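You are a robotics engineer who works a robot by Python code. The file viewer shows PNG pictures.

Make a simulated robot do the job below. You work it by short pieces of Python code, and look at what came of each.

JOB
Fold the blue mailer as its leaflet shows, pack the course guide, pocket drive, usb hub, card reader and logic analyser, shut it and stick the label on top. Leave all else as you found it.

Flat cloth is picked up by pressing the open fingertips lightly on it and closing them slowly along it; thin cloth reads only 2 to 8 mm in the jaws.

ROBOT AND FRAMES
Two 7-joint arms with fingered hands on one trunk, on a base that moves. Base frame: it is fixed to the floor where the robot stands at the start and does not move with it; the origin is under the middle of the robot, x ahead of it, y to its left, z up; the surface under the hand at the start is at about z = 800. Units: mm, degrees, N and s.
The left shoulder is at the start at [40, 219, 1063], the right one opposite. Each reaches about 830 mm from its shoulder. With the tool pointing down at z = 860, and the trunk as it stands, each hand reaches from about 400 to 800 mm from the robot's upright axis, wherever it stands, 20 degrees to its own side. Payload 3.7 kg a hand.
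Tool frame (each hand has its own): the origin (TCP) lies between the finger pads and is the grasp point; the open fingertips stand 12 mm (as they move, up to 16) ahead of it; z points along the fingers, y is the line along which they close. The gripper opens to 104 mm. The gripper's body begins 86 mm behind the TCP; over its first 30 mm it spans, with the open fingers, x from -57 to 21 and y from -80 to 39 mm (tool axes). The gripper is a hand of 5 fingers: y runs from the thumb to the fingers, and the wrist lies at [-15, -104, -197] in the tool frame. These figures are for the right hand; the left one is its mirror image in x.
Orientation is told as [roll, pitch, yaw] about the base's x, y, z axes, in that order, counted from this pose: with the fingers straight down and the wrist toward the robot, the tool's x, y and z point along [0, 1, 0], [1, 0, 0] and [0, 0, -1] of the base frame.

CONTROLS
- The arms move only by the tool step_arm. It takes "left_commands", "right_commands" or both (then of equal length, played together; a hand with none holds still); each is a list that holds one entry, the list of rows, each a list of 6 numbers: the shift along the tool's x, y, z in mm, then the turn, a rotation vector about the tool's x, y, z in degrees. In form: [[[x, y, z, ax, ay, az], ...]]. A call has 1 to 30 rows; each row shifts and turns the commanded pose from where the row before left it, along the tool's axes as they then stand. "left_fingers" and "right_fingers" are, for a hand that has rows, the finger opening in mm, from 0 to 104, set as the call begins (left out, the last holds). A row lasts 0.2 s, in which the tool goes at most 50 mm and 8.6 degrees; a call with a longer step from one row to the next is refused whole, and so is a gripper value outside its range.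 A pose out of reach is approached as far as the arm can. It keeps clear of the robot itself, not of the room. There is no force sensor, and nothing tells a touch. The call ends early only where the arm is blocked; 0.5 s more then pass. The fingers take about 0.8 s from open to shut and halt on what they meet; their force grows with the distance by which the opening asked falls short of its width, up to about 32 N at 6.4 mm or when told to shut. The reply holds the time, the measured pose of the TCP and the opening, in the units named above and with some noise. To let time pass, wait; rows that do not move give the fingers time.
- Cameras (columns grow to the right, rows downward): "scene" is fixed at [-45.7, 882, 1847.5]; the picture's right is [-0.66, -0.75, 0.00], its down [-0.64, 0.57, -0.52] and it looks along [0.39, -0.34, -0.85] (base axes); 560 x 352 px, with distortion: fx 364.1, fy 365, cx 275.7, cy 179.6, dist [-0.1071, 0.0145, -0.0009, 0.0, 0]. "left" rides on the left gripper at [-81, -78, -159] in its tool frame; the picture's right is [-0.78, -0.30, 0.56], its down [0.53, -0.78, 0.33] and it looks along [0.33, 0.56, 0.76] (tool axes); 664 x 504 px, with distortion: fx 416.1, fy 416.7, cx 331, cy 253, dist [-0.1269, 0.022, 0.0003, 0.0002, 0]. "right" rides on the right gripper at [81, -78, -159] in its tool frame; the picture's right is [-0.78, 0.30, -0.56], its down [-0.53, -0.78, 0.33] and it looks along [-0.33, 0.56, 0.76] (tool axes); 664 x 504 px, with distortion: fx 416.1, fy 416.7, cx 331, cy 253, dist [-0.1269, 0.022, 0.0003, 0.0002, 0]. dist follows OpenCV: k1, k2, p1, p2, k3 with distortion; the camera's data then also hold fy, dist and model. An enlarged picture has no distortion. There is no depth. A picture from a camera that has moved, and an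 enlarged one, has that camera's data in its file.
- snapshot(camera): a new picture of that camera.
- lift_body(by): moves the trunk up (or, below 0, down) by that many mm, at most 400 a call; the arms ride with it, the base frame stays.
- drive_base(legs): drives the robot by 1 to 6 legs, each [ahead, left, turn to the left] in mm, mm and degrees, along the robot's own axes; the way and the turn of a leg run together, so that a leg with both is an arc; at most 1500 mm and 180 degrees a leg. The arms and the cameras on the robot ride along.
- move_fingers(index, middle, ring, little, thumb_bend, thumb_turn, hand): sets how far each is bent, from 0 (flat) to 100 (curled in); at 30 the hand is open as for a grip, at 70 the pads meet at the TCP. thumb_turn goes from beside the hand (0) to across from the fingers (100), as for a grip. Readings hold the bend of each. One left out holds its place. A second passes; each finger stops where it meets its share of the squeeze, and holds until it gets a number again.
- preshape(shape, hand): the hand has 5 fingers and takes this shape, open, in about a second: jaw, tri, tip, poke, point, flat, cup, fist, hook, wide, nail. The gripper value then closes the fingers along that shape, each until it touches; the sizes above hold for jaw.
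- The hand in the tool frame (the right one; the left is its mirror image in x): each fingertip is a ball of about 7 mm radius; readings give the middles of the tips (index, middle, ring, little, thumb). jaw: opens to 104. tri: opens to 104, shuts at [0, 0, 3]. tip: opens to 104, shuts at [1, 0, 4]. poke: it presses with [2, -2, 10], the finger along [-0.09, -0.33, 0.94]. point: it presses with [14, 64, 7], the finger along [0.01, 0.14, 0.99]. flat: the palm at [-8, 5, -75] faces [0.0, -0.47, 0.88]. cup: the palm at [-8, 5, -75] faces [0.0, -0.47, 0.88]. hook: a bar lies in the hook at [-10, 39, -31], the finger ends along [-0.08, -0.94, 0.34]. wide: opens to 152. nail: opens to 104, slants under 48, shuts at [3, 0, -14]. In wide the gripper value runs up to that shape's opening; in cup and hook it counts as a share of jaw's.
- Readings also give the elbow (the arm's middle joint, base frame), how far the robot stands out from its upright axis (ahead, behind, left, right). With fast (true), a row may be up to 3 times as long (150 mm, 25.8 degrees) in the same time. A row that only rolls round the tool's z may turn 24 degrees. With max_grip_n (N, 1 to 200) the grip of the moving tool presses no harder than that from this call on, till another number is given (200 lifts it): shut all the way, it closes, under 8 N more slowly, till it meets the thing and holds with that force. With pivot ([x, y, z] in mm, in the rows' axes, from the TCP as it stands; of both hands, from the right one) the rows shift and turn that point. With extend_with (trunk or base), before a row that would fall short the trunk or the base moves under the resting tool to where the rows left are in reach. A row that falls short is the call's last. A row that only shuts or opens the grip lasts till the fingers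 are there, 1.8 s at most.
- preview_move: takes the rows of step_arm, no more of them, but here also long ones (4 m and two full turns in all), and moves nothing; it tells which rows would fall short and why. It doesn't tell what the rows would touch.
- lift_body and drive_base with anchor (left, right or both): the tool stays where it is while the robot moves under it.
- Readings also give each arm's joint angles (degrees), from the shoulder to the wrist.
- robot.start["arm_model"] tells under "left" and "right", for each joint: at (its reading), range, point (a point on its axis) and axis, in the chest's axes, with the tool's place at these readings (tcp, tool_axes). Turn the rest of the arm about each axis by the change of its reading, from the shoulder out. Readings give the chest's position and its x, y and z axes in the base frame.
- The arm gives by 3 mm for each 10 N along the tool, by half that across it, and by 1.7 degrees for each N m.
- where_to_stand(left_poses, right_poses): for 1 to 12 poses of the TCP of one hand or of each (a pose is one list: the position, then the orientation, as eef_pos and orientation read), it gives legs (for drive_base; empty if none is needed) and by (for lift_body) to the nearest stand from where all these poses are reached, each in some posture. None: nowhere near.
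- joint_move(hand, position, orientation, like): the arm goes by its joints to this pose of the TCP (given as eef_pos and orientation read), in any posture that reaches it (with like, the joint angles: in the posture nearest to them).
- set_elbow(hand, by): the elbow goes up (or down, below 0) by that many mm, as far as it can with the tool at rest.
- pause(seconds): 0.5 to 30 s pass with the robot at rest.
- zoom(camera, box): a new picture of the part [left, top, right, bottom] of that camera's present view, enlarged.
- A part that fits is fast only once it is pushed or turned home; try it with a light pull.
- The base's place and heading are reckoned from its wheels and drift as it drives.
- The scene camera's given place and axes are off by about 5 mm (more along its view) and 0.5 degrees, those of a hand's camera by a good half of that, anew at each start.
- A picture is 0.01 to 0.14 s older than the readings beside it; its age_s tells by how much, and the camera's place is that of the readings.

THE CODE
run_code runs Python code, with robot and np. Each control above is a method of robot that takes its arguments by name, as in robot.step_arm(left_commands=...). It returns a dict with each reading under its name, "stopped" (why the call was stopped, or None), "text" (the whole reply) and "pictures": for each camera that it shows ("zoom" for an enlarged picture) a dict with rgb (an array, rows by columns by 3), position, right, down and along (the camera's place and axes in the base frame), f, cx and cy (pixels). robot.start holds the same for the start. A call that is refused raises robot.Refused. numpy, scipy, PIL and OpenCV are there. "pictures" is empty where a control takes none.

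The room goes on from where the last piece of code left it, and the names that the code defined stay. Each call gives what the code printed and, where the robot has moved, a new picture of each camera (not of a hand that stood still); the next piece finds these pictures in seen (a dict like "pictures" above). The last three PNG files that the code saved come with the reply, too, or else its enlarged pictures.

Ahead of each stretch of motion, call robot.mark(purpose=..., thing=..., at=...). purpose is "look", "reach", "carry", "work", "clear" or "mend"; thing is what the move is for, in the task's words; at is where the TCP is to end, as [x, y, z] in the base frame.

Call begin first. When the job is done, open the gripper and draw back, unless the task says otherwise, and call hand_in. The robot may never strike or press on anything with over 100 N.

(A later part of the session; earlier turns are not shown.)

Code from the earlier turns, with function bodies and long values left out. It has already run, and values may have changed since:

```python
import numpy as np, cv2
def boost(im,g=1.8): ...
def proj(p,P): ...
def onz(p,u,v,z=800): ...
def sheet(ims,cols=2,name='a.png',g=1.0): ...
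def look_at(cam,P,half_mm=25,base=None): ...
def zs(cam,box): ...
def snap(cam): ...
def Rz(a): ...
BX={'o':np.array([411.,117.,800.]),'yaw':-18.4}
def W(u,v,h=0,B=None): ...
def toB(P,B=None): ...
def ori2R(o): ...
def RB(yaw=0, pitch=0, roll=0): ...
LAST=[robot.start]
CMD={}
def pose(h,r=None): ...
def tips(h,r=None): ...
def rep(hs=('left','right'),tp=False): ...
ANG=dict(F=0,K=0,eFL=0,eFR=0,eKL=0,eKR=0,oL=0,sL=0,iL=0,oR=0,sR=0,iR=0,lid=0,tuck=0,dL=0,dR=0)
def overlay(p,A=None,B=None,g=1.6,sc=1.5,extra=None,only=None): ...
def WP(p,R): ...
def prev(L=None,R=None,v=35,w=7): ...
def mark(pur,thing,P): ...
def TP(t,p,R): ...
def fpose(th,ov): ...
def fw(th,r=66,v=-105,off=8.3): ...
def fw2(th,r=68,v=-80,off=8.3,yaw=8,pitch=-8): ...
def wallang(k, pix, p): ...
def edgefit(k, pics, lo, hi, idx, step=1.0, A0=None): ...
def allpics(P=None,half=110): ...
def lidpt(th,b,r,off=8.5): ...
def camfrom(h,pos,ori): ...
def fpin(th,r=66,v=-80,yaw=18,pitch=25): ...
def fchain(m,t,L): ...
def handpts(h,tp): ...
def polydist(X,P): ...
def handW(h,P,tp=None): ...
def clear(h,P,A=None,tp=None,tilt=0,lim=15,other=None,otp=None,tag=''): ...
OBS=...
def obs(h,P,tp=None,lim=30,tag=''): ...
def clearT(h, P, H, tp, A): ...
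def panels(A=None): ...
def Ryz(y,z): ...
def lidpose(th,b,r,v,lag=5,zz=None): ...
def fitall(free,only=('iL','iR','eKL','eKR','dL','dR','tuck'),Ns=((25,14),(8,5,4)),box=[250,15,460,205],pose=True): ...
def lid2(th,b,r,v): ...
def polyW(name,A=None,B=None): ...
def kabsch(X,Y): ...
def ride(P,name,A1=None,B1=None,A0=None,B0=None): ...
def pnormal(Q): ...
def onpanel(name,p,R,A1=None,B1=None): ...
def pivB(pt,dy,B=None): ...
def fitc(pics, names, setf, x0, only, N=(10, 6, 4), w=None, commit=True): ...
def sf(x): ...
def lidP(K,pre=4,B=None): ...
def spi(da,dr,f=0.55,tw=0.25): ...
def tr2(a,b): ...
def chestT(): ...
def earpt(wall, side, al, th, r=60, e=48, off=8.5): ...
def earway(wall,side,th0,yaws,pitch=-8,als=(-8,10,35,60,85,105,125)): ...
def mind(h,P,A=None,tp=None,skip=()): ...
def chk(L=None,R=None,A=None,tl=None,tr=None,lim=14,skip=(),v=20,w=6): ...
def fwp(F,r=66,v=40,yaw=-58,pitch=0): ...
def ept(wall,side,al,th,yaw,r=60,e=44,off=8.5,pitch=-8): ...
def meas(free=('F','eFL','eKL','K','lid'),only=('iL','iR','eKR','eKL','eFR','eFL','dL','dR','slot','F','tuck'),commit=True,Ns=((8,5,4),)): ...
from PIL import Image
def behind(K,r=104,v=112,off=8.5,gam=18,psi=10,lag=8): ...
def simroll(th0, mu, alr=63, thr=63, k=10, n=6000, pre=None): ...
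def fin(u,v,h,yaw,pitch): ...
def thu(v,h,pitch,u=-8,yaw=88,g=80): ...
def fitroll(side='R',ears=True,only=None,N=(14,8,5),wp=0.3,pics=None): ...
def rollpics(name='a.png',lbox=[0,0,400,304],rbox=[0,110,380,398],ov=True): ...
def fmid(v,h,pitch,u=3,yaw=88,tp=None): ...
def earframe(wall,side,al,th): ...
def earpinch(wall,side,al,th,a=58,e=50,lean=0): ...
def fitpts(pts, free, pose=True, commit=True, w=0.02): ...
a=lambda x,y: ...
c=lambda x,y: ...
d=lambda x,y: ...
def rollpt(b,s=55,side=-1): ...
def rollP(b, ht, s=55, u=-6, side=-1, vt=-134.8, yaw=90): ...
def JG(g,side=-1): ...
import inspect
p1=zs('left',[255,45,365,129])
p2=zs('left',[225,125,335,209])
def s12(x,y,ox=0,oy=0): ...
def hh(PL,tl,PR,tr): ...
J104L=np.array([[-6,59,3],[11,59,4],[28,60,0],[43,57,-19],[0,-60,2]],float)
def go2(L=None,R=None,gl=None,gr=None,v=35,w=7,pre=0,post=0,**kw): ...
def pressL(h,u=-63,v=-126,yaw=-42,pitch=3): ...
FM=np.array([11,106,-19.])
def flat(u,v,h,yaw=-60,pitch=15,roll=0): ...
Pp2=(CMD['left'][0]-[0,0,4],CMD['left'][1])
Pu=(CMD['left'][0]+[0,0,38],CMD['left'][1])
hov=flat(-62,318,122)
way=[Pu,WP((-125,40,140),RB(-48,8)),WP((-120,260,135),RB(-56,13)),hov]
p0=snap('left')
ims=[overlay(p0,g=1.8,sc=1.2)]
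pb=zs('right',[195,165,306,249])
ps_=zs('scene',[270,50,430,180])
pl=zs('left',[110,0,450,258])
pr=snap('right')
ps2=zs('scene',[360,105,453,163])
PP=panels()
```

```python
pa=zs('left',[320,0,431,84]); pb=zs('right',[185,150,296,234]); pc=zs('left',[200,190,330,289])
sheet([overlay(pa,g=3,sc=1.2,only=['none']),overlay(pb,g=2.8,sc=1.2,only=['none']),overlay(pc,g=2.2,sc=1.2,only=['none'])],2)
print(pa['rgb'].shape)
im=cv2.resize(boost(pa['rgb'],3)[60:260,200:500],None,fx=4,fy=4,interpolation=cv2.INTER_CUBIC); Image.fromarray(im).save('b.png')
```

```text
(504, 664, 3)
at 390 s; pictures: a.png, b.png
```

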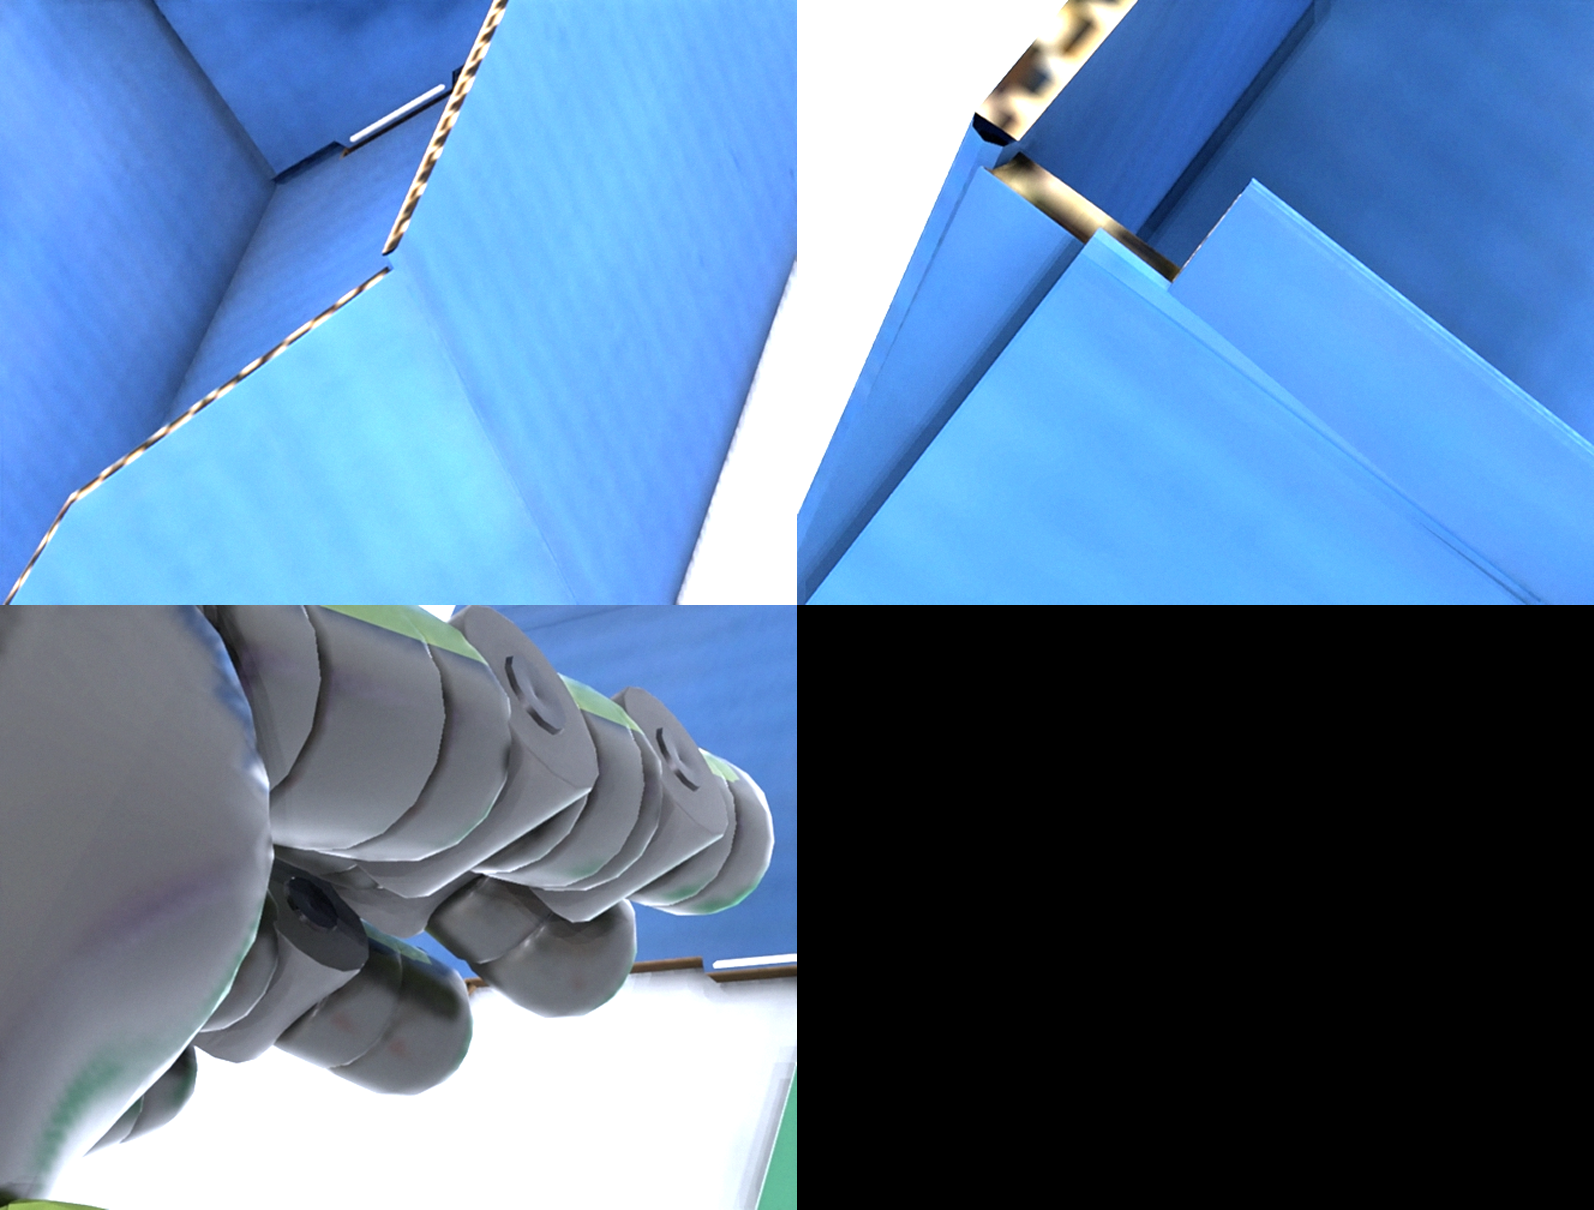

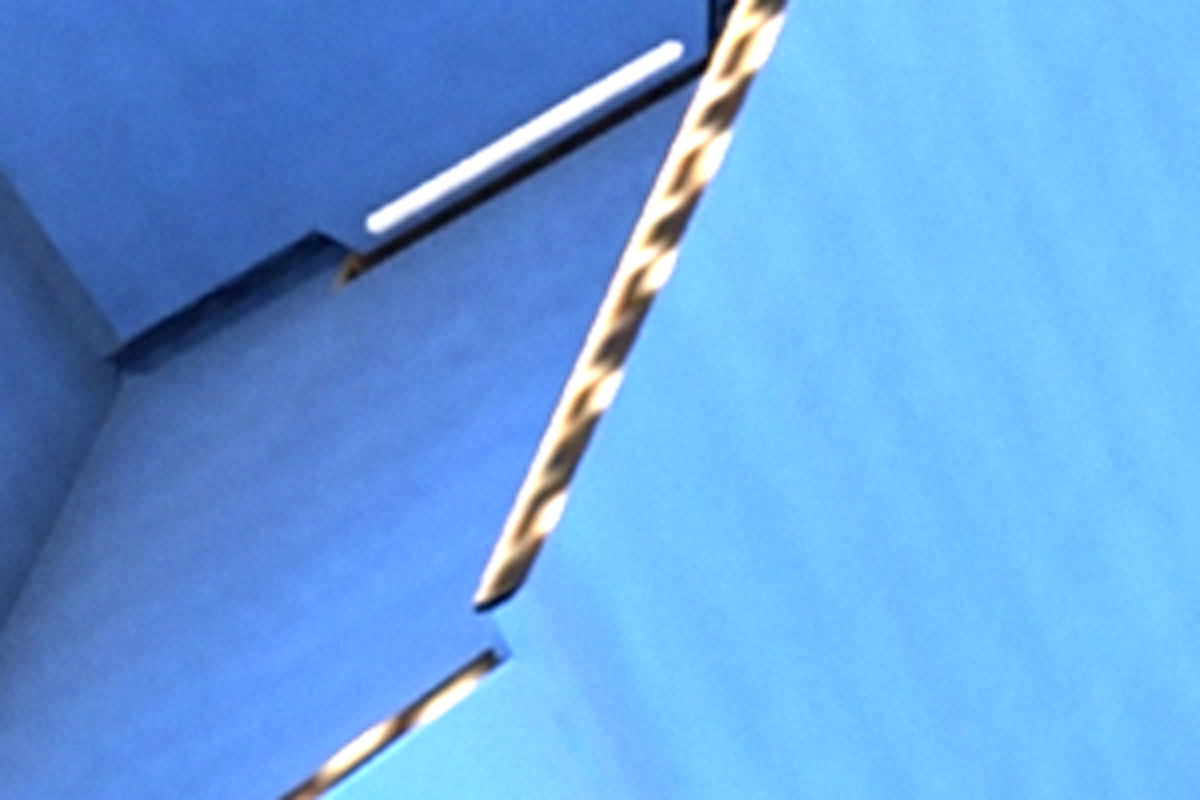

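```python
BXold={'o':np.array([324.7,142.5,801.7]),'yaw':-16.8}
def s14(x,y,ox=0,oy=0): return ((x-ox+.5)/1.4-.5,(y-oy+.5)/1.4-.5)
BX['yaw']=-33; BX['o']=np.array([357.,125,801.7]); ANG.update(sR=55,iR=125,F=83.5,K=86)
pts=[(pl,'oL',3,s12(1252,349,797)),(pl,'oL',0,s12(1506,262,797)),(pl,'oL',1,s12(1466,398,797)),(pl,'iL',1,s12(1397,560,797)),
(pl,'K',2,s12(1158,240,797)),(pl,'dL',6,s12(875,93,797)),(pl,'F',7,s12(1427,103,797)),(pl,'base',1,s12(1379,76,797)),
(pr,'oR',0,s12(199,924,0,605)),(pr,'F',1,s12(253,808,0,605)),(pr,'slotLF',1,s12(421,684,0,605)),(pr,'slotLF',0,s12(452,713,0,605)),(pr,'K',2,s12(637,752,0,605)),
(pl,'eFL',3,s12(1287,240,797)),(pl,'eKL',3,s12(1275,248,797))]
fitpts(pts,['F','K','eFL','eKL','dL']); rep(tp=True)
from scipy.ndimage import map_coordinates
def profile(p,B,u0,u1,span=8):
    # intensity across the slot's near edge, offsets in mm perpendicular to the line of sight in the v-h plane
    c=(p['position']-B['o'])@Rz(B['yaw']); e=np.arctan2(c[2]-2.7,c[1]+117.1); n=np.array([0,-np.sin(e),np.cos(e)])
    s=np.arange(-span,span,0.1); out=[]
    for u in np.linspace(u0,u1,25):
        X=np.array([u,-117.1,2.7])+s[:,None]*n; uv=proj(p,X@Rz(B['yaw']).T+B['o'])
        out.append([map_coordinates(p['rgb'][...,k].astype(float),[uv[:,1],uv[:,0]],order=1) for k in(0,2)])
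    return np.degrees(e),s,np.mean(out,0)
import matplotlib; matplotlib.use('Agg'); import matplotlib.pyplot as plt
```

```text
res mm [2.8 3.3 2.7 3.5 1.1 0.8 5.3 3.7 2.6 1.1 3.  2.8 3.5 2.5 1.3] [329.1 138.2 -20.2] {'F': 84.1, 'K': 92.0, 'eFL': 62.6, 'eKL': 76.5, 'dL': 1.2}
t 383.7 stopped None chest [-139.6, 265.4, 1213.1]
left B [-147.8  389.8   76.1] err [ 1.2  0.7 -0.1] 0.4 gap 96.5 q [-27  65  20  93 119 -64 -80] elbow [  18  750 1090]
   tipsB [[-120.9, 338.8, 88.1], [-106.1, 348.0, 86.7], [-93.7, 357.6, 91.1], [-83.8, 372.0, 109.1], [-180.0, 438.0, 60.3]] 
   tipsT [[-6.0, 58.5, 3.1], [11.4, 58.7, 4.5], [27.0, 58.8, -0.1], [43.2, 57.1, -19.2], [0.0, -60.1, 0.5]] [30.0, 30.0, 30.0, 30.0, 34.0, 97.0]
right B [  -7.8 -122.7   38.1] err [-2.5  2.8  4.1] 0.2 gap 10.1 q [ 44  30 -50  82  83 -73 -59] elbow [ -24 -156 1022]
   tipsB [[-9.4, -110.5, 37.0], [6.5, -114.3, 37.0], [19.2, -114.0, 40.2], [34.6, -112.8, 51.3], [-7.3, -128.2, 37.2]] 
   tipsT [[1.0, 12.2, 1.5], [-14.7, 7.6, 1.3], [-27.4, 7.4, -1.9], [-42.9, 8.1, -13.0], [-0.2, -5.5, 0.7]] [67.0, 70.0, 71.0, 70.0, 68.0, 100.0]
Traceback (most recent call last):
  File "code156", line 18, in <module>
    import matplotlib; matplotlib.use('Agg'); import matplotlib.pyplot as plt
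    ^^^^^^^^^^^^^^^^^
ModuleNotFoundError: No module named 'matplotlib'
at 390 s; pictures: none, as the robot has not moved
```

```python
a=snap('left'); b=zs('scene',[250,50,430,210]); c=snap('right')
sheet([overlay(a,g=1.8,sc=1.2),overlay(b,g=2.2,sc=1.3),overlay(c,g=2.2,sc=1.2)],2)
for nm,p,B,u0,u1 in(('p1',p1,BXold,-50,-35),('p2',p2,BXold,35,50),('pa',pa,BX,40,52)):
    e,s,I=profile(p,B,u0,u1,12); print(nm,round(e,1)); 
    j=I[0].argmax(); sl=slice(max(j-45,0),j+25,2)
    print(' s',(s[sl]-s[j]).round(1).tolist()); print(' R',I[0][sl].round().astype(int).tolist()); print(' B',I[1][sl].round().astype(int).tolist())
```

```text
p1 25.7
 s [-4.5, -4.3, -4.1, -3.9, -3.7, -3.5, -3.3, -3.1, -2.9, -2.7, -2.5, -2.3, -2.1, -1.9, -1.7, -1.5, -1.3, -1.1, -0.9, -0.7, -0.5, -0.3, -0.1, 0.1, 0.3, 0.5, 0.7, 0.9, 1.1, 1.3, 1.5, 1.7, 1.9, 2.1, 2.3]
 R [29, 29, 29, 29, 29, 29, 29, 29, 28, 28, 27, 27, 19, 2, 0, 3, 13, 16, 27, 61, 84, 96, 106, 107, 60, 24, 24, 24, 24, 24, 24, 24, 24, 24, 24]
 B [71, 70, 70, 69, 69, 68, 68, 67, 65, 64, 62, 59, 42, 13, 6, 15, 37, 46, 53, 79, 98, 108, 118, 123, 87, 65, 72, 74, 75, 75, 75, 75, 75, 75, 75]
p2 25.7
 s [-4.5, -4.3, -4.1, -3.9, -3.7, -3.5, -3.3, -3.1, -2.9, -2.7, -2.5, -2.3, -2.1, -1.9, -1.7, -1.5, -1.3, -1.1, -0.9, -0.7, -0.5, -0.3, -0.1, 0.1, 0.3, 0.5, 0.7, 0.9, 1.1, 1.3, 1.5, 1.7, 1.9, 2.1, 2.3]
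 R [32, 32, 32, 31, 31, 31, 31, 31, 31, 30, 30, 31, 25, 6, 0, 3, 17, 22, 28, 59, 89, 105, 116, 121, 79, 31, 27, 28, 28, 28, 28, 28, 28, 28, 28]
 B [77, 77, 77, 76, 76, 75, 75, 74, 73, 72, 71, 69, 55, 22, 7, 16, 42, 55, 58, 80, 103, 116, 128, 136, 104, 70, 75, 80, 81, 81, 81, 81, 81, 81, 81]
pa 20.0
 s [-4.5, -4.3, -4.1, -3.9, -3.7, -3.5, -3.3, -3.1, -2.9, -2.7, -2.5, -2.3, -2.1, -1.9, -1.7, -1.5, -1.3, -1.1, -0.9, -0.7, -0.5, -0.3, -0.1, 0.1, 0.3, 0.5, 0.7, 0.9, 1.1, 1.3, 1.5, 1.7, 1.9, 2.1, 2.3]
 R [27, 27, 27, 27, 26, 26, 26, 26, 26, 26, 21, 11, 5, 5, 7, 13, 19, 23, 36, 58, 78, 91, 100, 96, 70, 38, 23, 21, 21, 21, 22, 22, 22, 22, 22]
 B [66, 66, 65, 64, 63, 62, 61, 60, 59, 55, 43, 25, 12, 9, 15, 29, 42, 48, 57, 74, 89, 100, 109, 110, 90, 65, 57, 60, 62, 63, 65, 65, 66, 67, 67]
at 392 s; pictures: a.png
```

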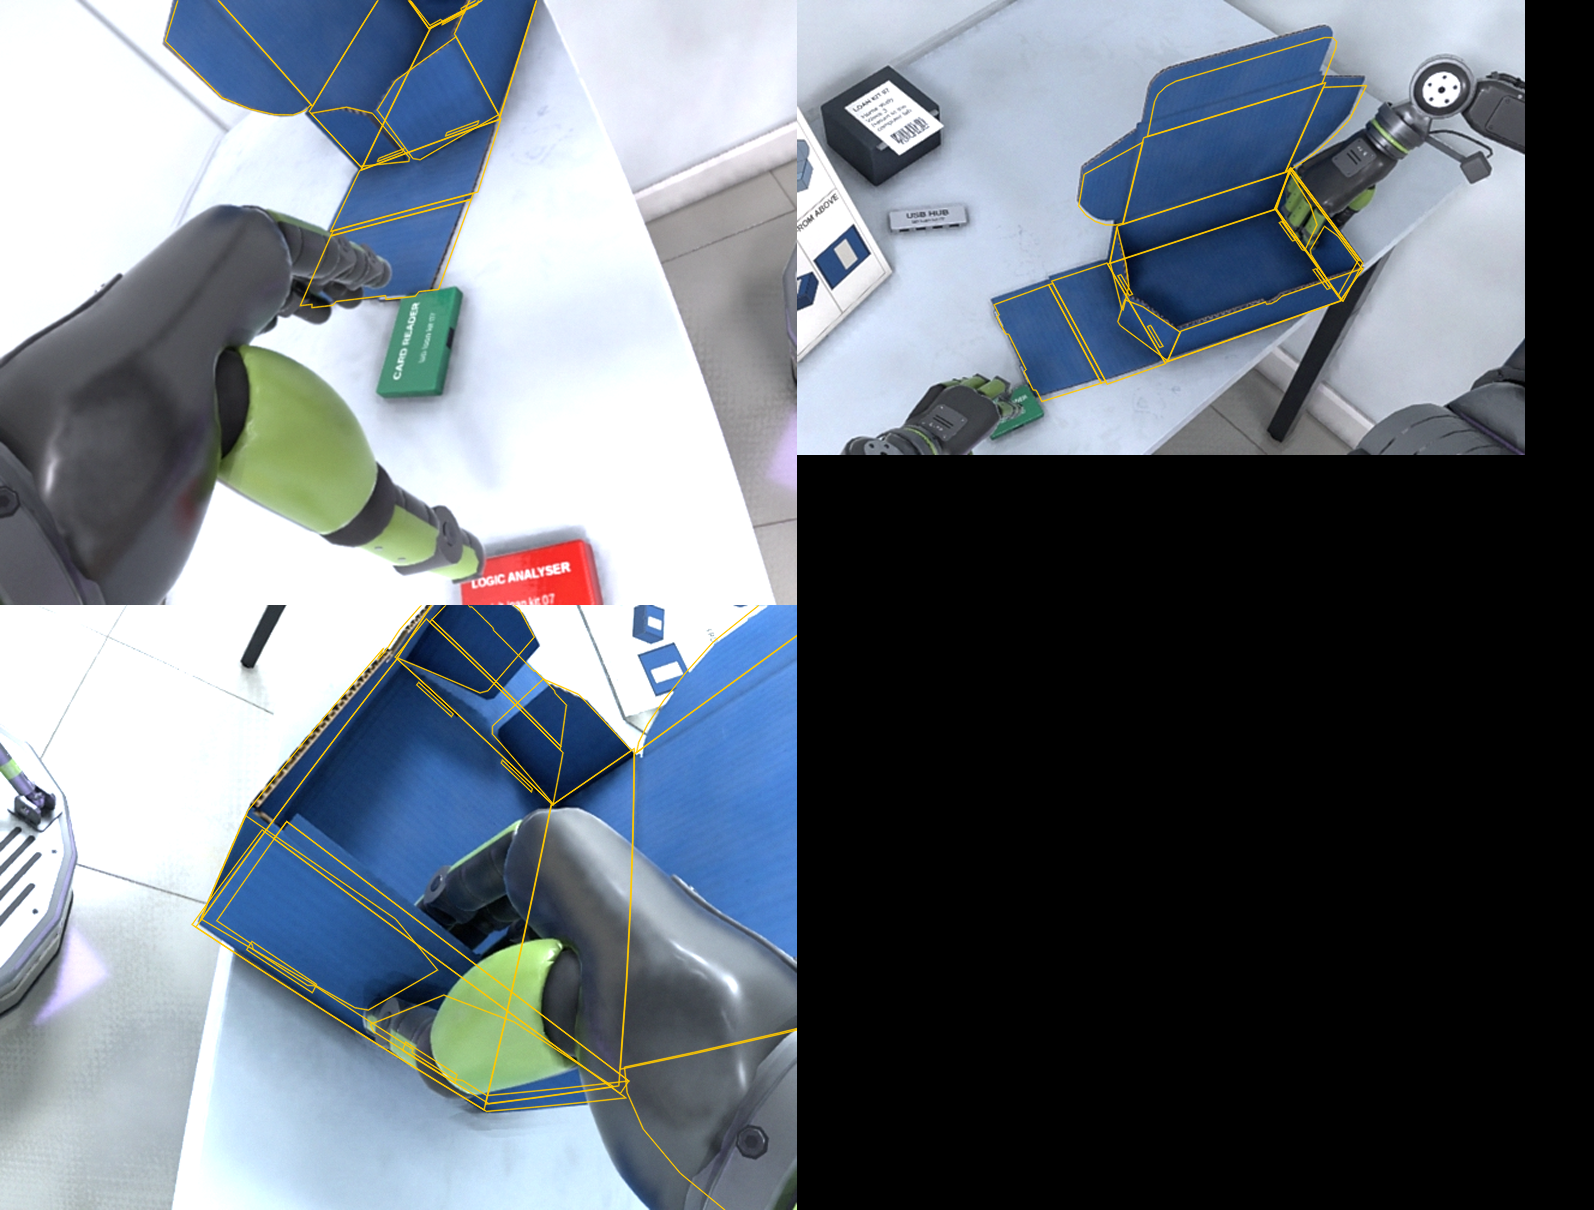

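```python
mark('work','blue mailer right wall tabs',CMD['right'])
go2(R=[CMD['right']],gr=0,post=4,max_grip_n=8); rep(('right',),tp=True)
def tabpics():
    pa=zs('left',[320,0,431,84]); pb=zs('right',[185,150,296,234]); pc=zs('scene',[360,105,453,163])
    sheet([overlay(pa,g=3,sc=1.2,only=['none']),overlay(pb,g=2.8,sc=1.2,only=['none']),overlay(pc,g=3,sc=1.4,only=['none'])],2); return pa,pb,pc
def prof(p,B=None,u0=40,u1=52):
    e,s,I=profile(p,B or BX,u0,u1,12); j=I[0].argmax(); sl=slice(max(j-35,0),j+15,2)
    print(round(e,1),' s',(s[sl]-s[j]).round(1).tolist()); print(' R',I[0][sl].round().astype(int).tolist()); print(' B',I[1][sl].round().astype(int).tolist())
pa,pb,pc=tabpics(); prof(pa)
```

```text
t 394.2 stopped None chest [-140.1, 265.0, 1213.1]
right B [  -6.9 -124.6   37. ] err [-1.6  0.9  3. ] 0.3 gap 10.7 q [ 44  30 -50  82  83 -73 -59] elbow [ -23 -162 1024]
   tipsB [[-13.9, -113.4, 33.6], [2.7, -114.0, 35.1], [19.6, -112.9, 38.5], [34.5, -113.0, 50.7], [-6.4, -133.8, 34.5]] 
   tipsT [[6.4, 11.5, 3.7], [-10.1, 10.1, 2.2], [-27.1, 10.4, -1.2], [-41.9, 9.9, -13.4], [0.0, -9.3, 2.2]] [66.0, 68.0, 70.0, 70.0, 67.0, 100.0]
20.0  s [-3.5, -3.3, -3.1, -2.9, -2.7, -2.5, -2.3, -2.1, -1.9, -1.7, -1.5, -1.3, -1.1, -0.9, -0.7, -0.5, -0.3, -0.1, 0.1, 0.3, 0.5, 0.7, 0.9, 1.1, 1.3]
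 R [26, 25, 25, 25, 25, 22, 13, 6, 5, 7, 12, 18, 22, 32, 53, 74, 89, 98, 99, 78, 44, 24, 21, 21, 21]
 B [61, 60, 59, 58, 55, 46, 29, 14, 9, 13, 25, 39, 47, 54, 70, 86, 98, 107, 111, 96, 70, 57, 59, 61, 62]
at 395 s; pictures: scene, a.png
```

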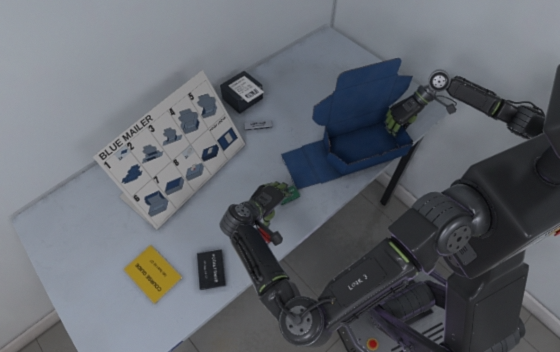

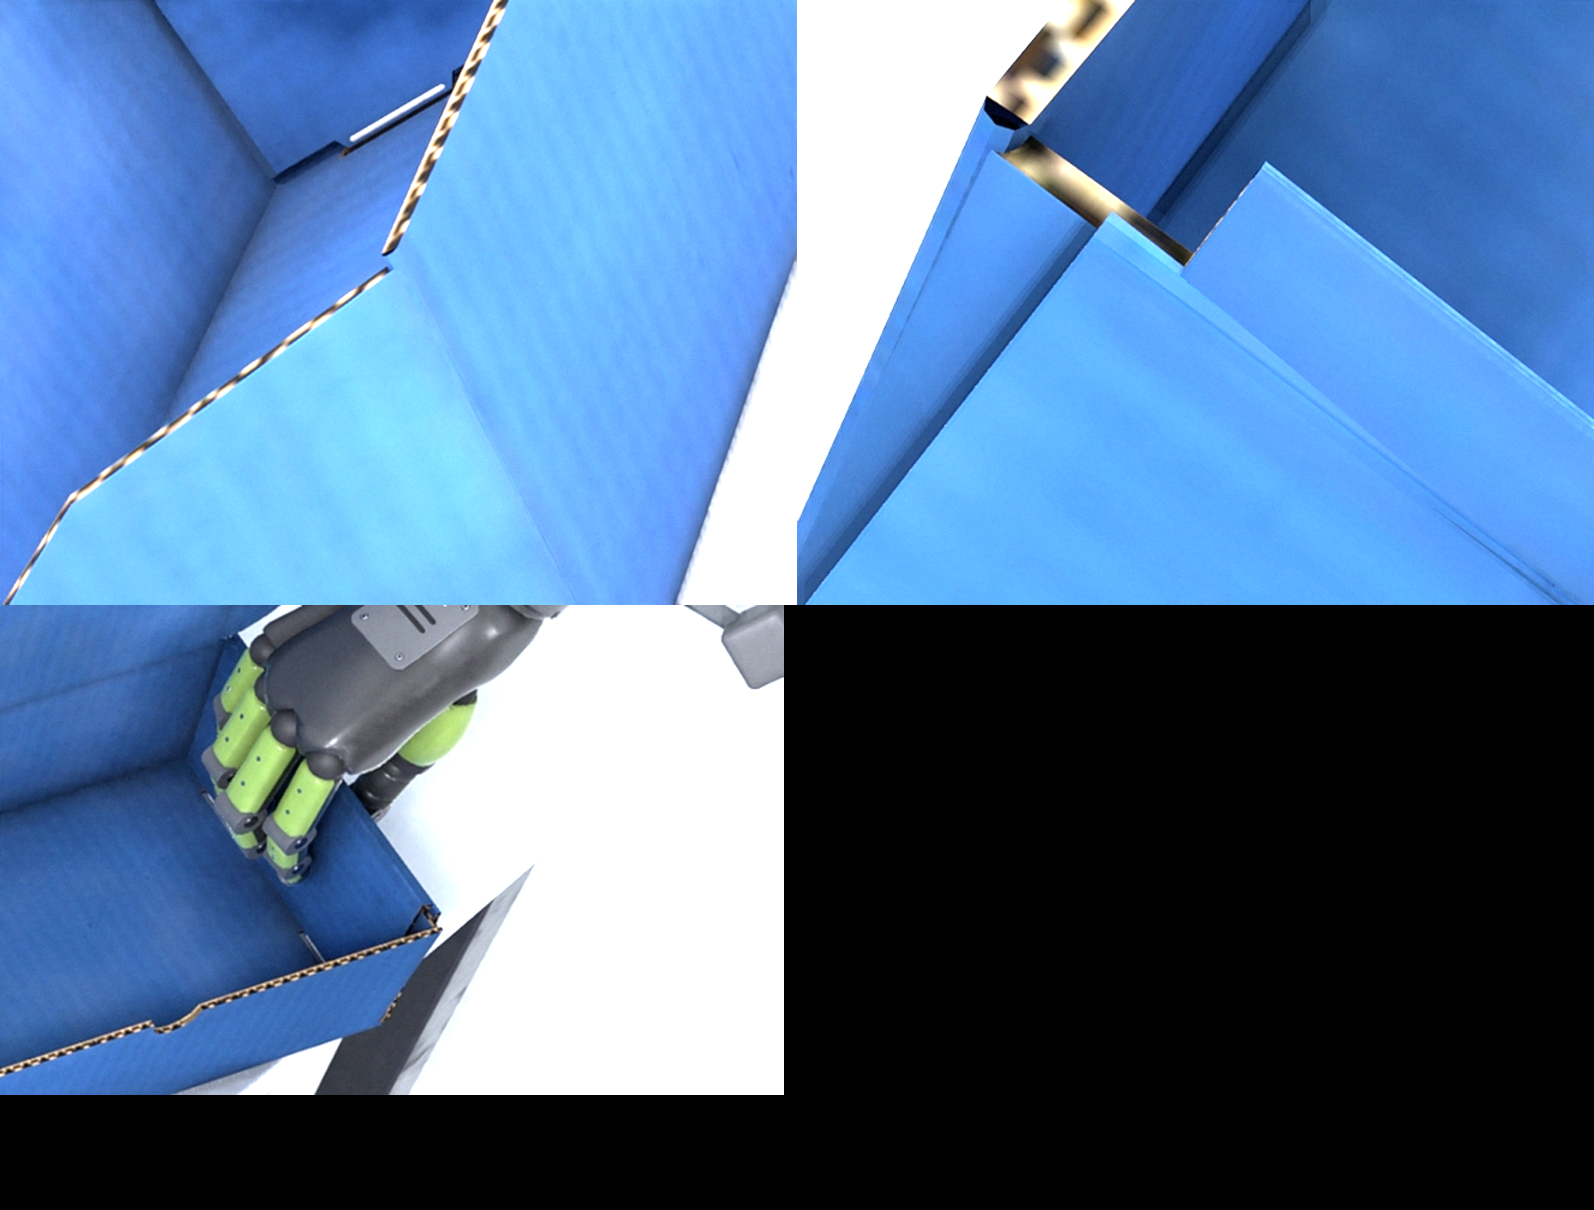

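```python
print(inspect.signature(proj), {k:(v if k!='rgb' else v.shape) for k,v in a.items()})
def campose(h,P):
    p0=snap(h); pc,Rc=pose(h); q=dict(p0)
    for k in('right','down','along'): q[k]=P[1]@Rc.T@np.array(p0[k])
    q['position']=P[0]+P[1]@Rc.T@(np.array(p0['position'])-pc); return q
cl=campose('left',(np.array([196.2,88.7,889.2]),ori2R([0.3,-5.0,-58.8])))
Bo={'o':BXold['o']+Rz(-16.8)@np.array([0,-2.5,0]),'yaw':-16.8}
for s in(45,53,62,70,80,90):
    Q=panels({'sR':s,'iR':180-s,'oR':90})['sR']; uv=proj(cl,[W(*Q[1],B=Bo),W(*Q[0],B=Bo)]); d=(uv[1]-uv[0])*7.2
    Q2=[W(*Q[0],B=BX),W(*Q[1],B=BX)]; uv2=proj(pb,Q2); d2=(uv2[1]-uv2[0])*1.2
    print(s,((uv[0]-[270,215])*7.2).round(),d.round(),round(np.degrees(np.arctan2(-d[1],d[0]))),'| right cam now',d2.round(),round(np.degrees(np.arctan2(-d2[1],d2[0]))))
```

```text
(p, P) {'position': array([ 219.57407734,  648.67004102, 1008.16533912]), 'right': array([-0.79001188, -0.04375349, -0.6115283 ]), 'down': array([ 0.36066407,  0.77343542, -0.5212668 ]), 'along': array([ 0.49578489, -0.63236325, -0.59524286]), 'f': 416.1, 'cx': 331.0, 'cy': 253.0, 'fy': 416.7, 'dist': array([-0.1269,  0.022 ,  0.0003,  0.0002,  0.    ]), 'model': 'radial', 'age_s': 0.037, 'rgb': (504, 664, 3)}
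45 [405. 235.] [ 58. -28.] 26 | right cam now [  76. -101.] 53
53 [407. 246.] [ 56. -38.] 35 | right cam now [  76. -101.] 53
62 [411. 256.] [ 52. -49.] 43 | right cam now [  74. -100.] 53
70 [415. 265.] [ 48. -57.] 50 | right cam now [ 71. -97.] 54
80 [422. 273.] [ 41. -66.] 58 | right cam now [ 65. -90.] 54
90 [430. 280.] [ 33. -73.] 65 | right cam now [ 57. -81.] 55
at 397 s; pictures: none, as the robot has not moved
```

```python
def crop(p,x,y,r=40,g=3.2,s=7):
    im=boost(p['rgb'],g); x0=max(0,x-r); y0=max(0,y-r); return cv2.resize(im[y0:y0+2*r,x0:x0+2*r],None,fx=s,fy=s,interpolation=cv2.INTER_CUBIC)
sheet([crop(p1,322,42),crop(p1,243,235),crop(p2,280,100),crop(p2,216,258),crop(pa,285,122),crop(pa,372,70)],3)
print(p1['position'],p1['f'])
```

```text
[300.90371388 384.28297802 969.20159584] 2319.8
at 397 s; pictures: a.png
```

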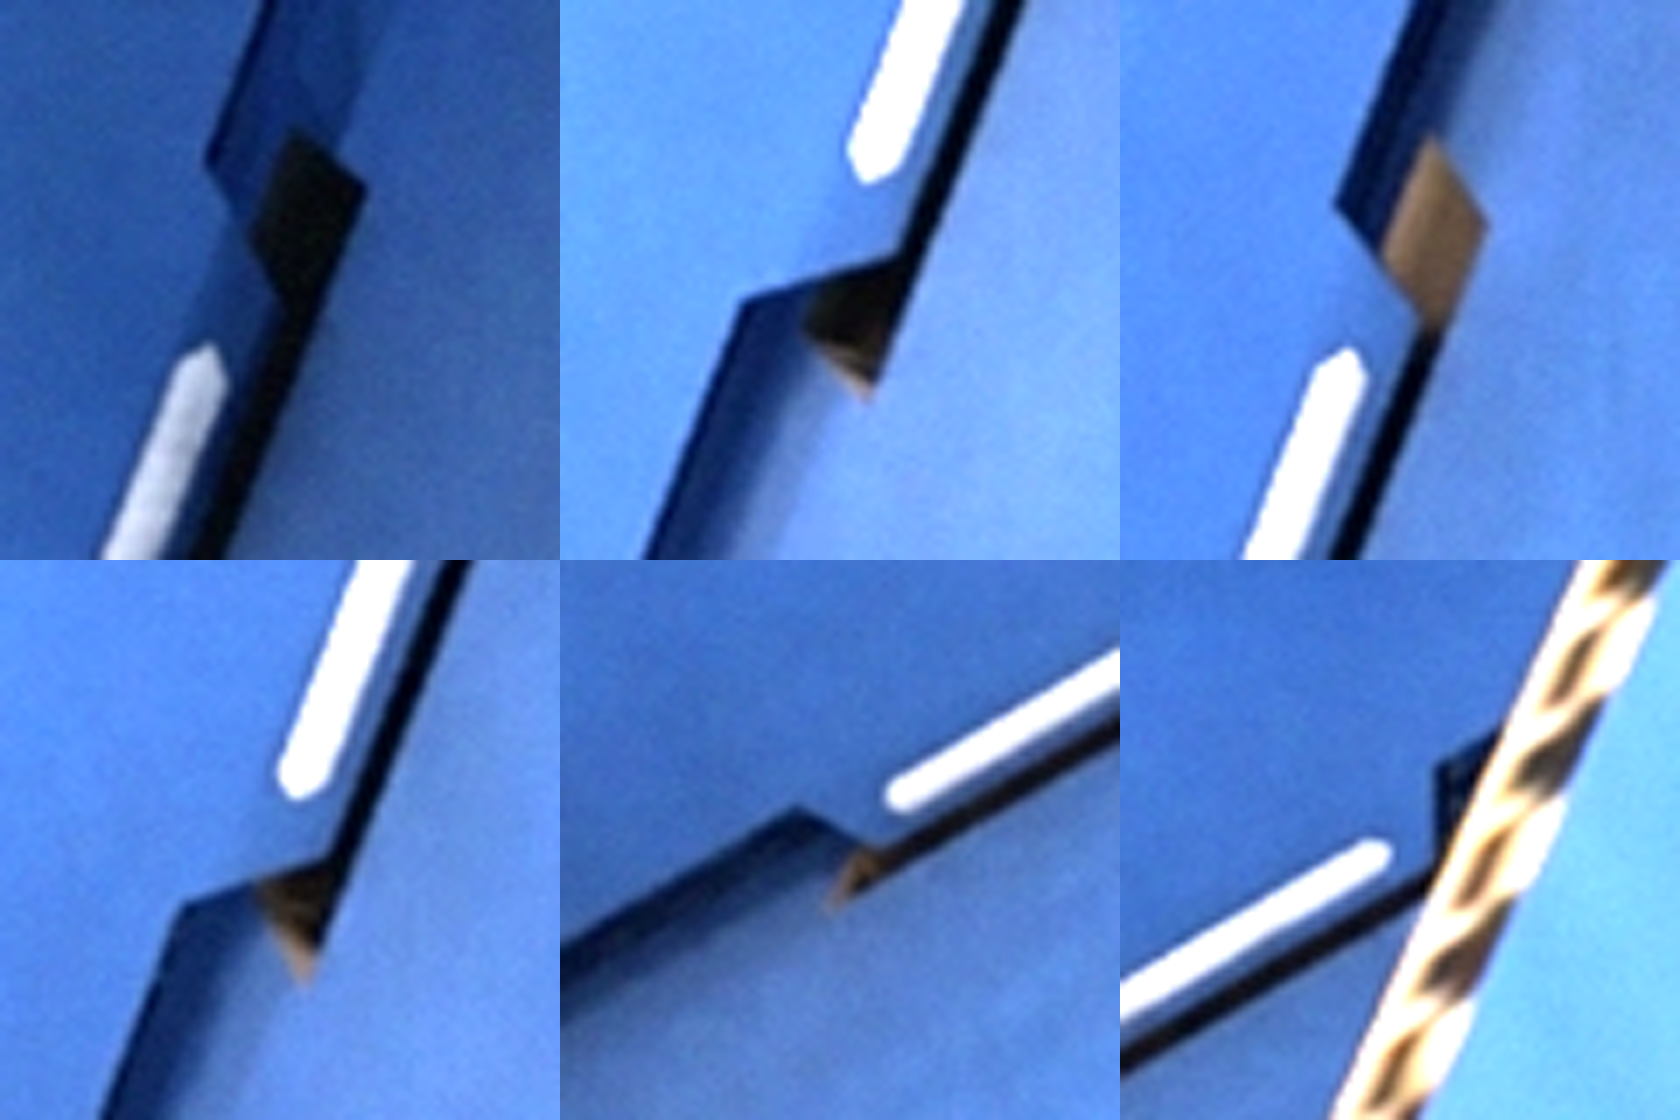

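```python
ANG.update(sR=62,iR=118)
def pressM(h,u=-58,v=-121.3,yaw=-42,pitch=2): return TP((11.2,59.3,3.8),(u,v,h),RB(yaw,pitch,0))
way=[WP((-150,260,125),RB(-52,12)),WP((-135,40,138),RB(-46,7)),pressM(120,-62,-105),pressM(98)]
chk(L=way,tl=J104L,lim=14)
mark('reach','blue mailer right wall top',way[-1])
go2(L=way,v=42); rep(tp=True)
def spine():
    pb=zs('right',[185,150,296,234]); pl=look_at('left',W(-76,-122,80),12); return [overlay(pb,g=2.8,sc=1.2,only=['none']),overlay(pl,g=2.8,sc=1.2,only=['none'])]
S0=spine(); sheet(S0,2)
```

```text
rows 26 {'hands': (9, 'littletip', 'palm', 25), ('left', 'eFR'): (11, 'middletip', 25), ('left', 'oR'): (10, 'middletip', 25), ('left', 'iR'): (6, 'middletip', 25)}
left max err 0.0 end q [52, 21, -76, 119, 30, -77, 45] elbow [224.0, 475.0, 1031.0] min y elbow/wrist 475 197 min z elbow 1005
    q4 98.0 138.0 q6 -80.0 -60.0
t 401.1 stopped None chest [-140.0, 263.4, 1214.1]
left B [-109.5  -88.3   98.3] err [ 0.1  1.6 -1.4] 0.2 gap 96.5 q [ 31  12 -55 119  21 -87  23] elbow [140 456 951]
   tipsB [[-70.0, -131.9, 97.0], [-58.1, -119.1, 95.6], [-47.7, -107.5, 100.2], [-38.6, -93.8, 119.2], [-154.2, -48.1, 95.9]] 
   tipsT [[-6.0, 58.5, 3.1], [11.4, 58.7, 4.5], [27.0, 58.8, -0.1], [43.2, 57.1, -19.2], [0.0, -60.1, 0.5]] [30.0, 30.0, 30.0, 30.0, 34.0, 97.0]
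right B [  -6.7 -125.    36.6] err [-1.3  0.6  2.6] 0.3 gap 9.8 q [ 44  30 -50  82  83 -73 -59] elbow [ -23 -162 1024]
   tipsB [[-13.7, -113.7, 33.3], [3.3, -113.7, 33.8], [19.9, -113.2, 38.2], [34.7, -113.3, 50.4], [-7.3, -134.0, 34.2]] 
   tipsT [[6.4, 11.5, 3.7], [-10.5, 10.6, 3.2], [-27.1, 10.4, -1.2], [-41.9, 9.9, -13.4], [1.1, -9.1, 2.1]] [66.0, 68.0, 69.0, 70.0, 67.0, 100.0]
at 402 s; pictures: scene, left, a.png
```

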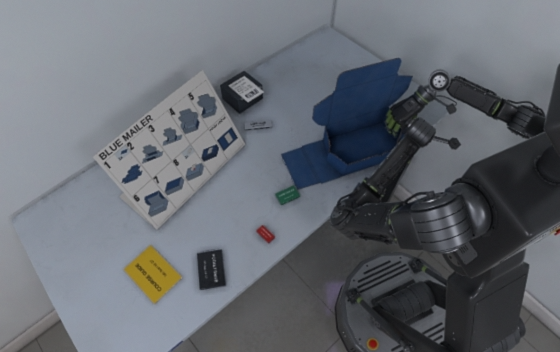

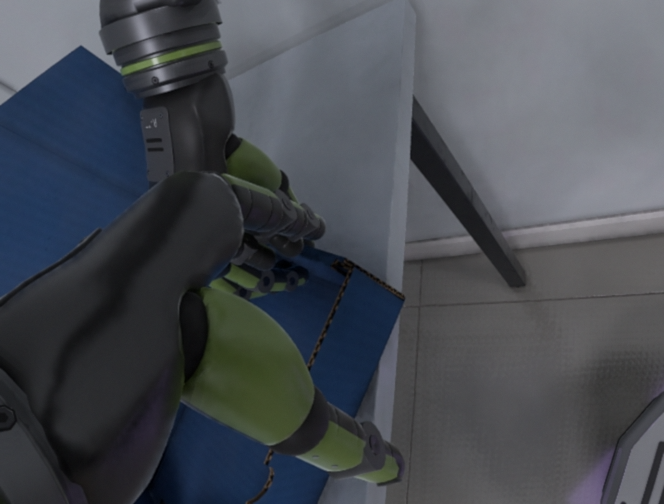

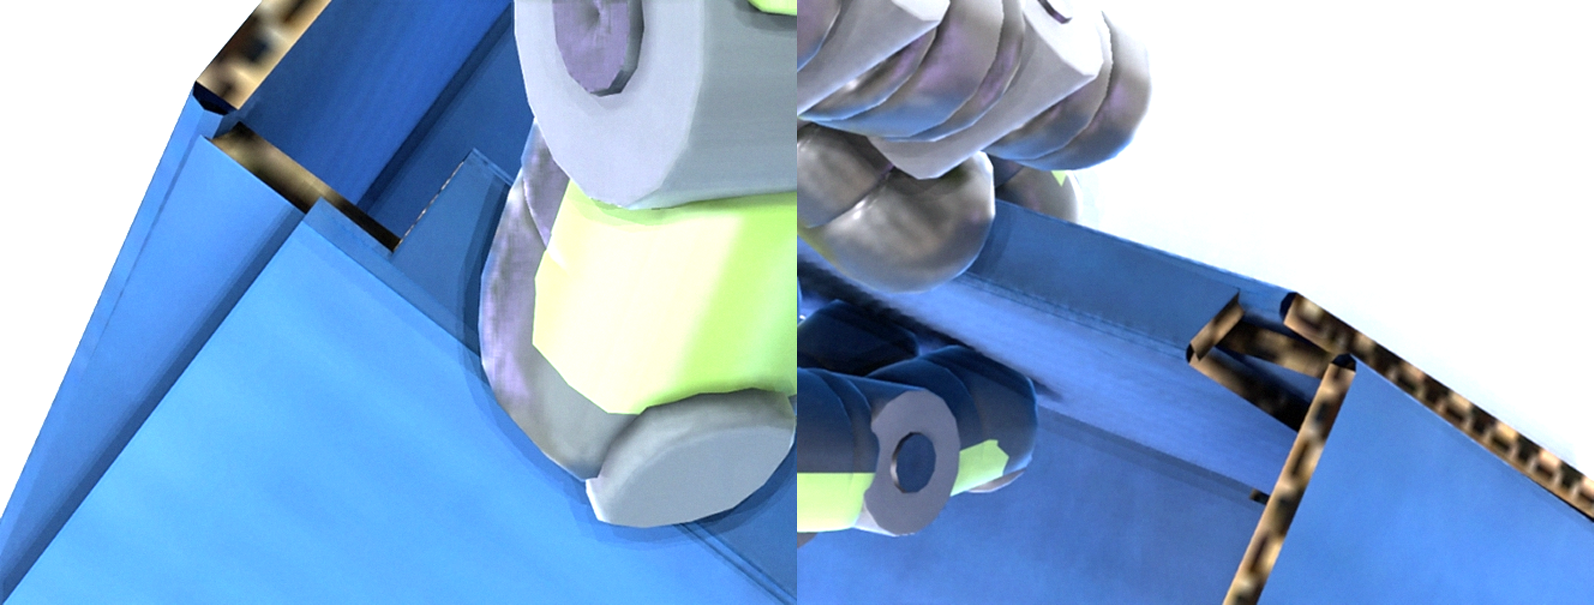

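```python
Pp=pressM(76,-58,-122)
mark('work','blue mailer right wall tabs',Pp)
go2(L=[Pp],v=6,post=2); rep(tp=True)
S1=spine(); sheet(S0+S1,2)
```

```text
t 403.7 stopped None chest [-141.8, 265.0, 1214.2]
left B [-107.1  -89.5   86.3] err [2.5 1.1 8.6] 2.3 gap 94.7 q [ 28  13 -55 118  19 -82  22] elbow [136 464 946]
   tipsB [[-67.8, -133.3, 87.6], [-55.7, -121.5, 87.7], [-45.6, -108.9, 90.9], [-37.1, -94.9, 110.0], [-151.5, -49.3, 81.3]] 
   tipsT [[-6.0, 58.5, 3.1], [10.9, 59.5, 3.1], [27.0, 58.8, -0.1], [43.2, 57.1, -19.2], [0.0, -60.1, 0.5]] [30.0, 31.0, 30.0, 30.0, 34.0, 97.0]
right B [  -7.  -125.6   37. ] err [-1.7 -0.1  3. ] 0.3 gap 9.8 q [ 44  30 -50  82  83 -73 -59] elbow [ -22 -161 1023]
   tipsB [[-14.0, -114.4, 33.6], [2.9, -114.4, 34.1], [18.9, -115.0, 38.2], [34.3, -114.0, 50.8], [-7.7, -134.7, 34.6]] 
   tipsT [[6.4, 11.5, 3.7], [-10.5, 10.6, 3.2], [-26.5, 9.3, -0.9], [-41.9, 9.9, -13.4], [1.1, -9.1, 2.1]] [66.0, 68.0, 69.0, 70.0, 67.0, 100.0]
at 405 s; pictures: scene, left, a.png
```

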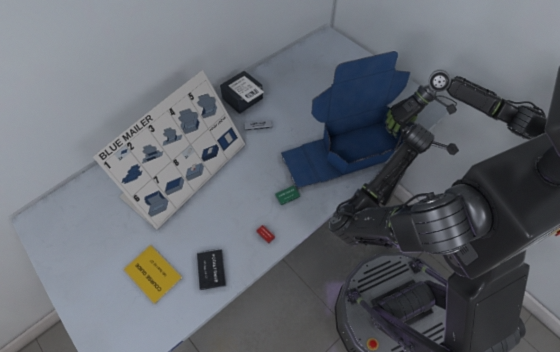

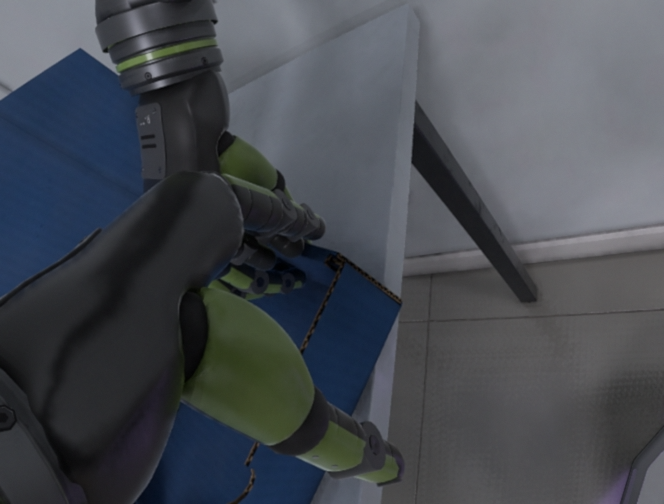

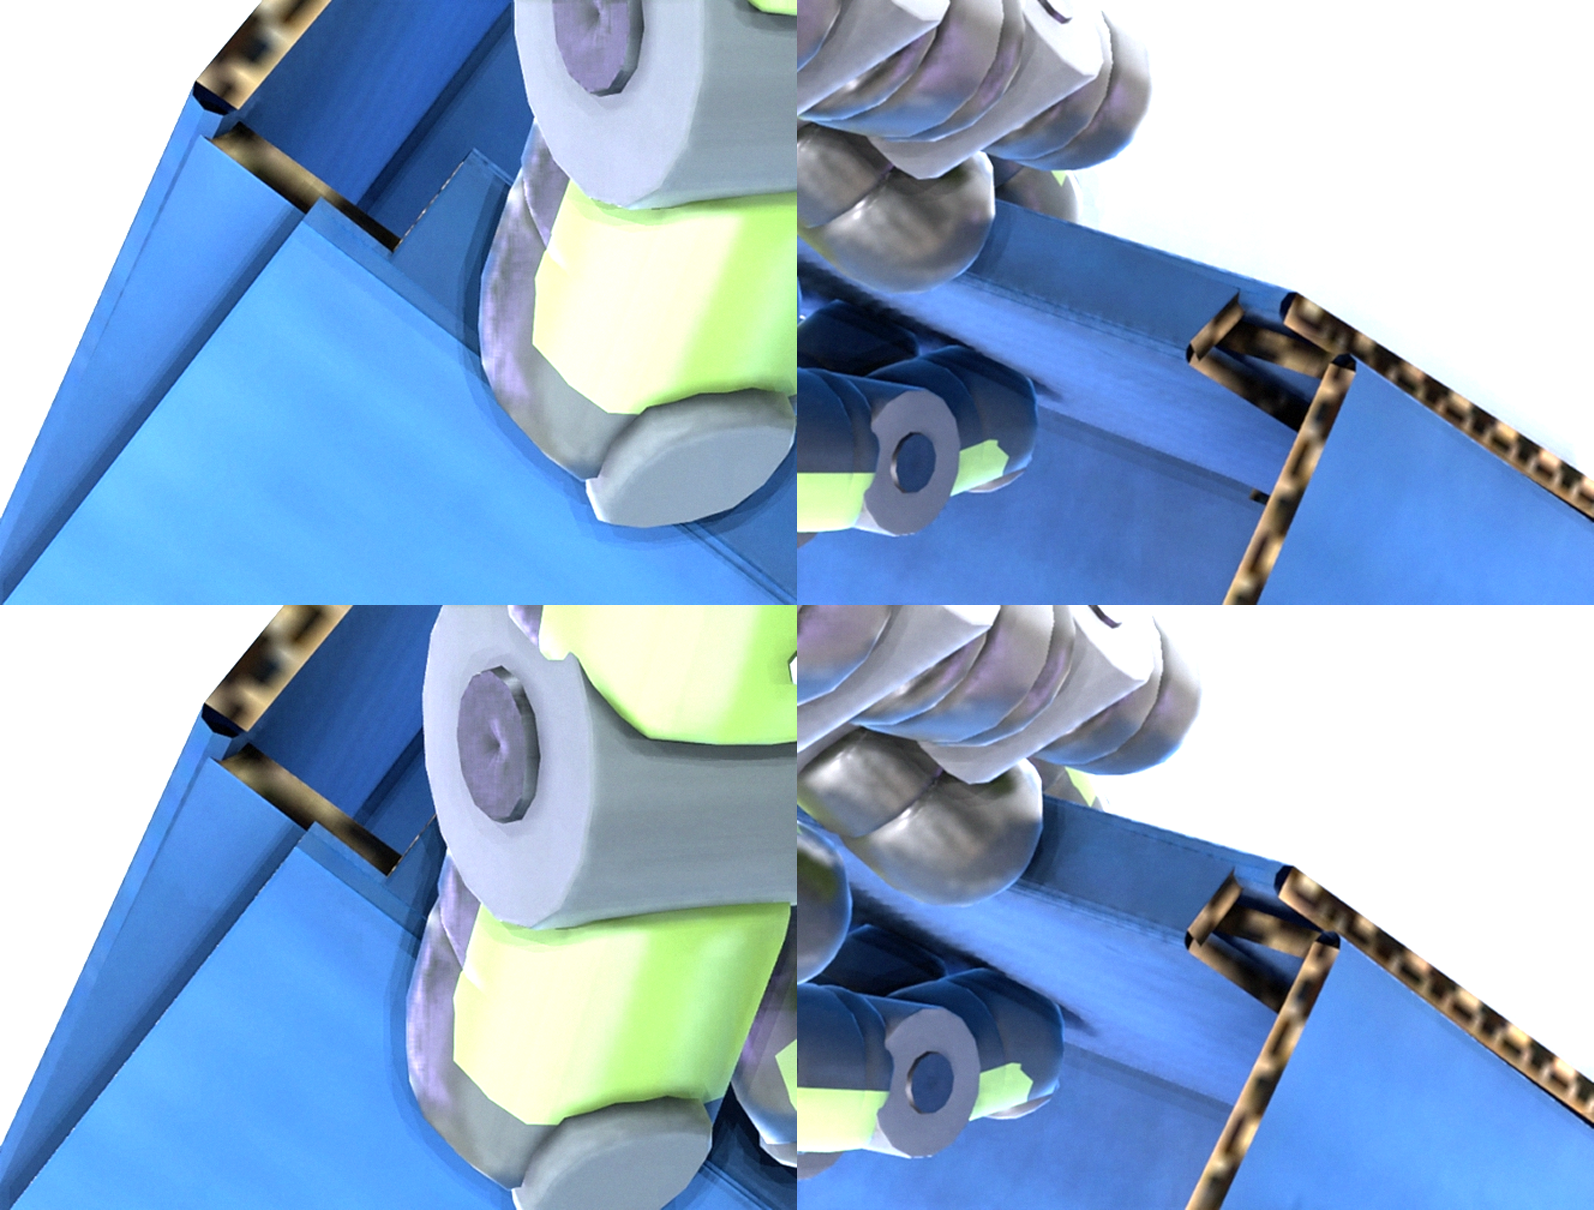

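```python
c=snap('right'); b=zs('scene',[250,40,430,200]); a=snap('left')
sheet([overlay(c,g=2.2,sc=1.2),overlay(b,g=2.2,sc=1.3),overlay(a,g=2.2,sc=1.2)],2)
for uv in[(194,287),(170,400),(150,480)]:
    X=onz(pr,*uv,801.7); print(X.round(1),toB(X).round(1))
```

```text
[225.9  43.3 801.7] [ -64.2 -124.7    0. ]
[224.3 -11.  801.7] [ -46.9 -176.2    0. ]
[221.5 -44.1 801.7] [ -38.2 -208.3    0. ]
at 407 s; pictures: a.png
```

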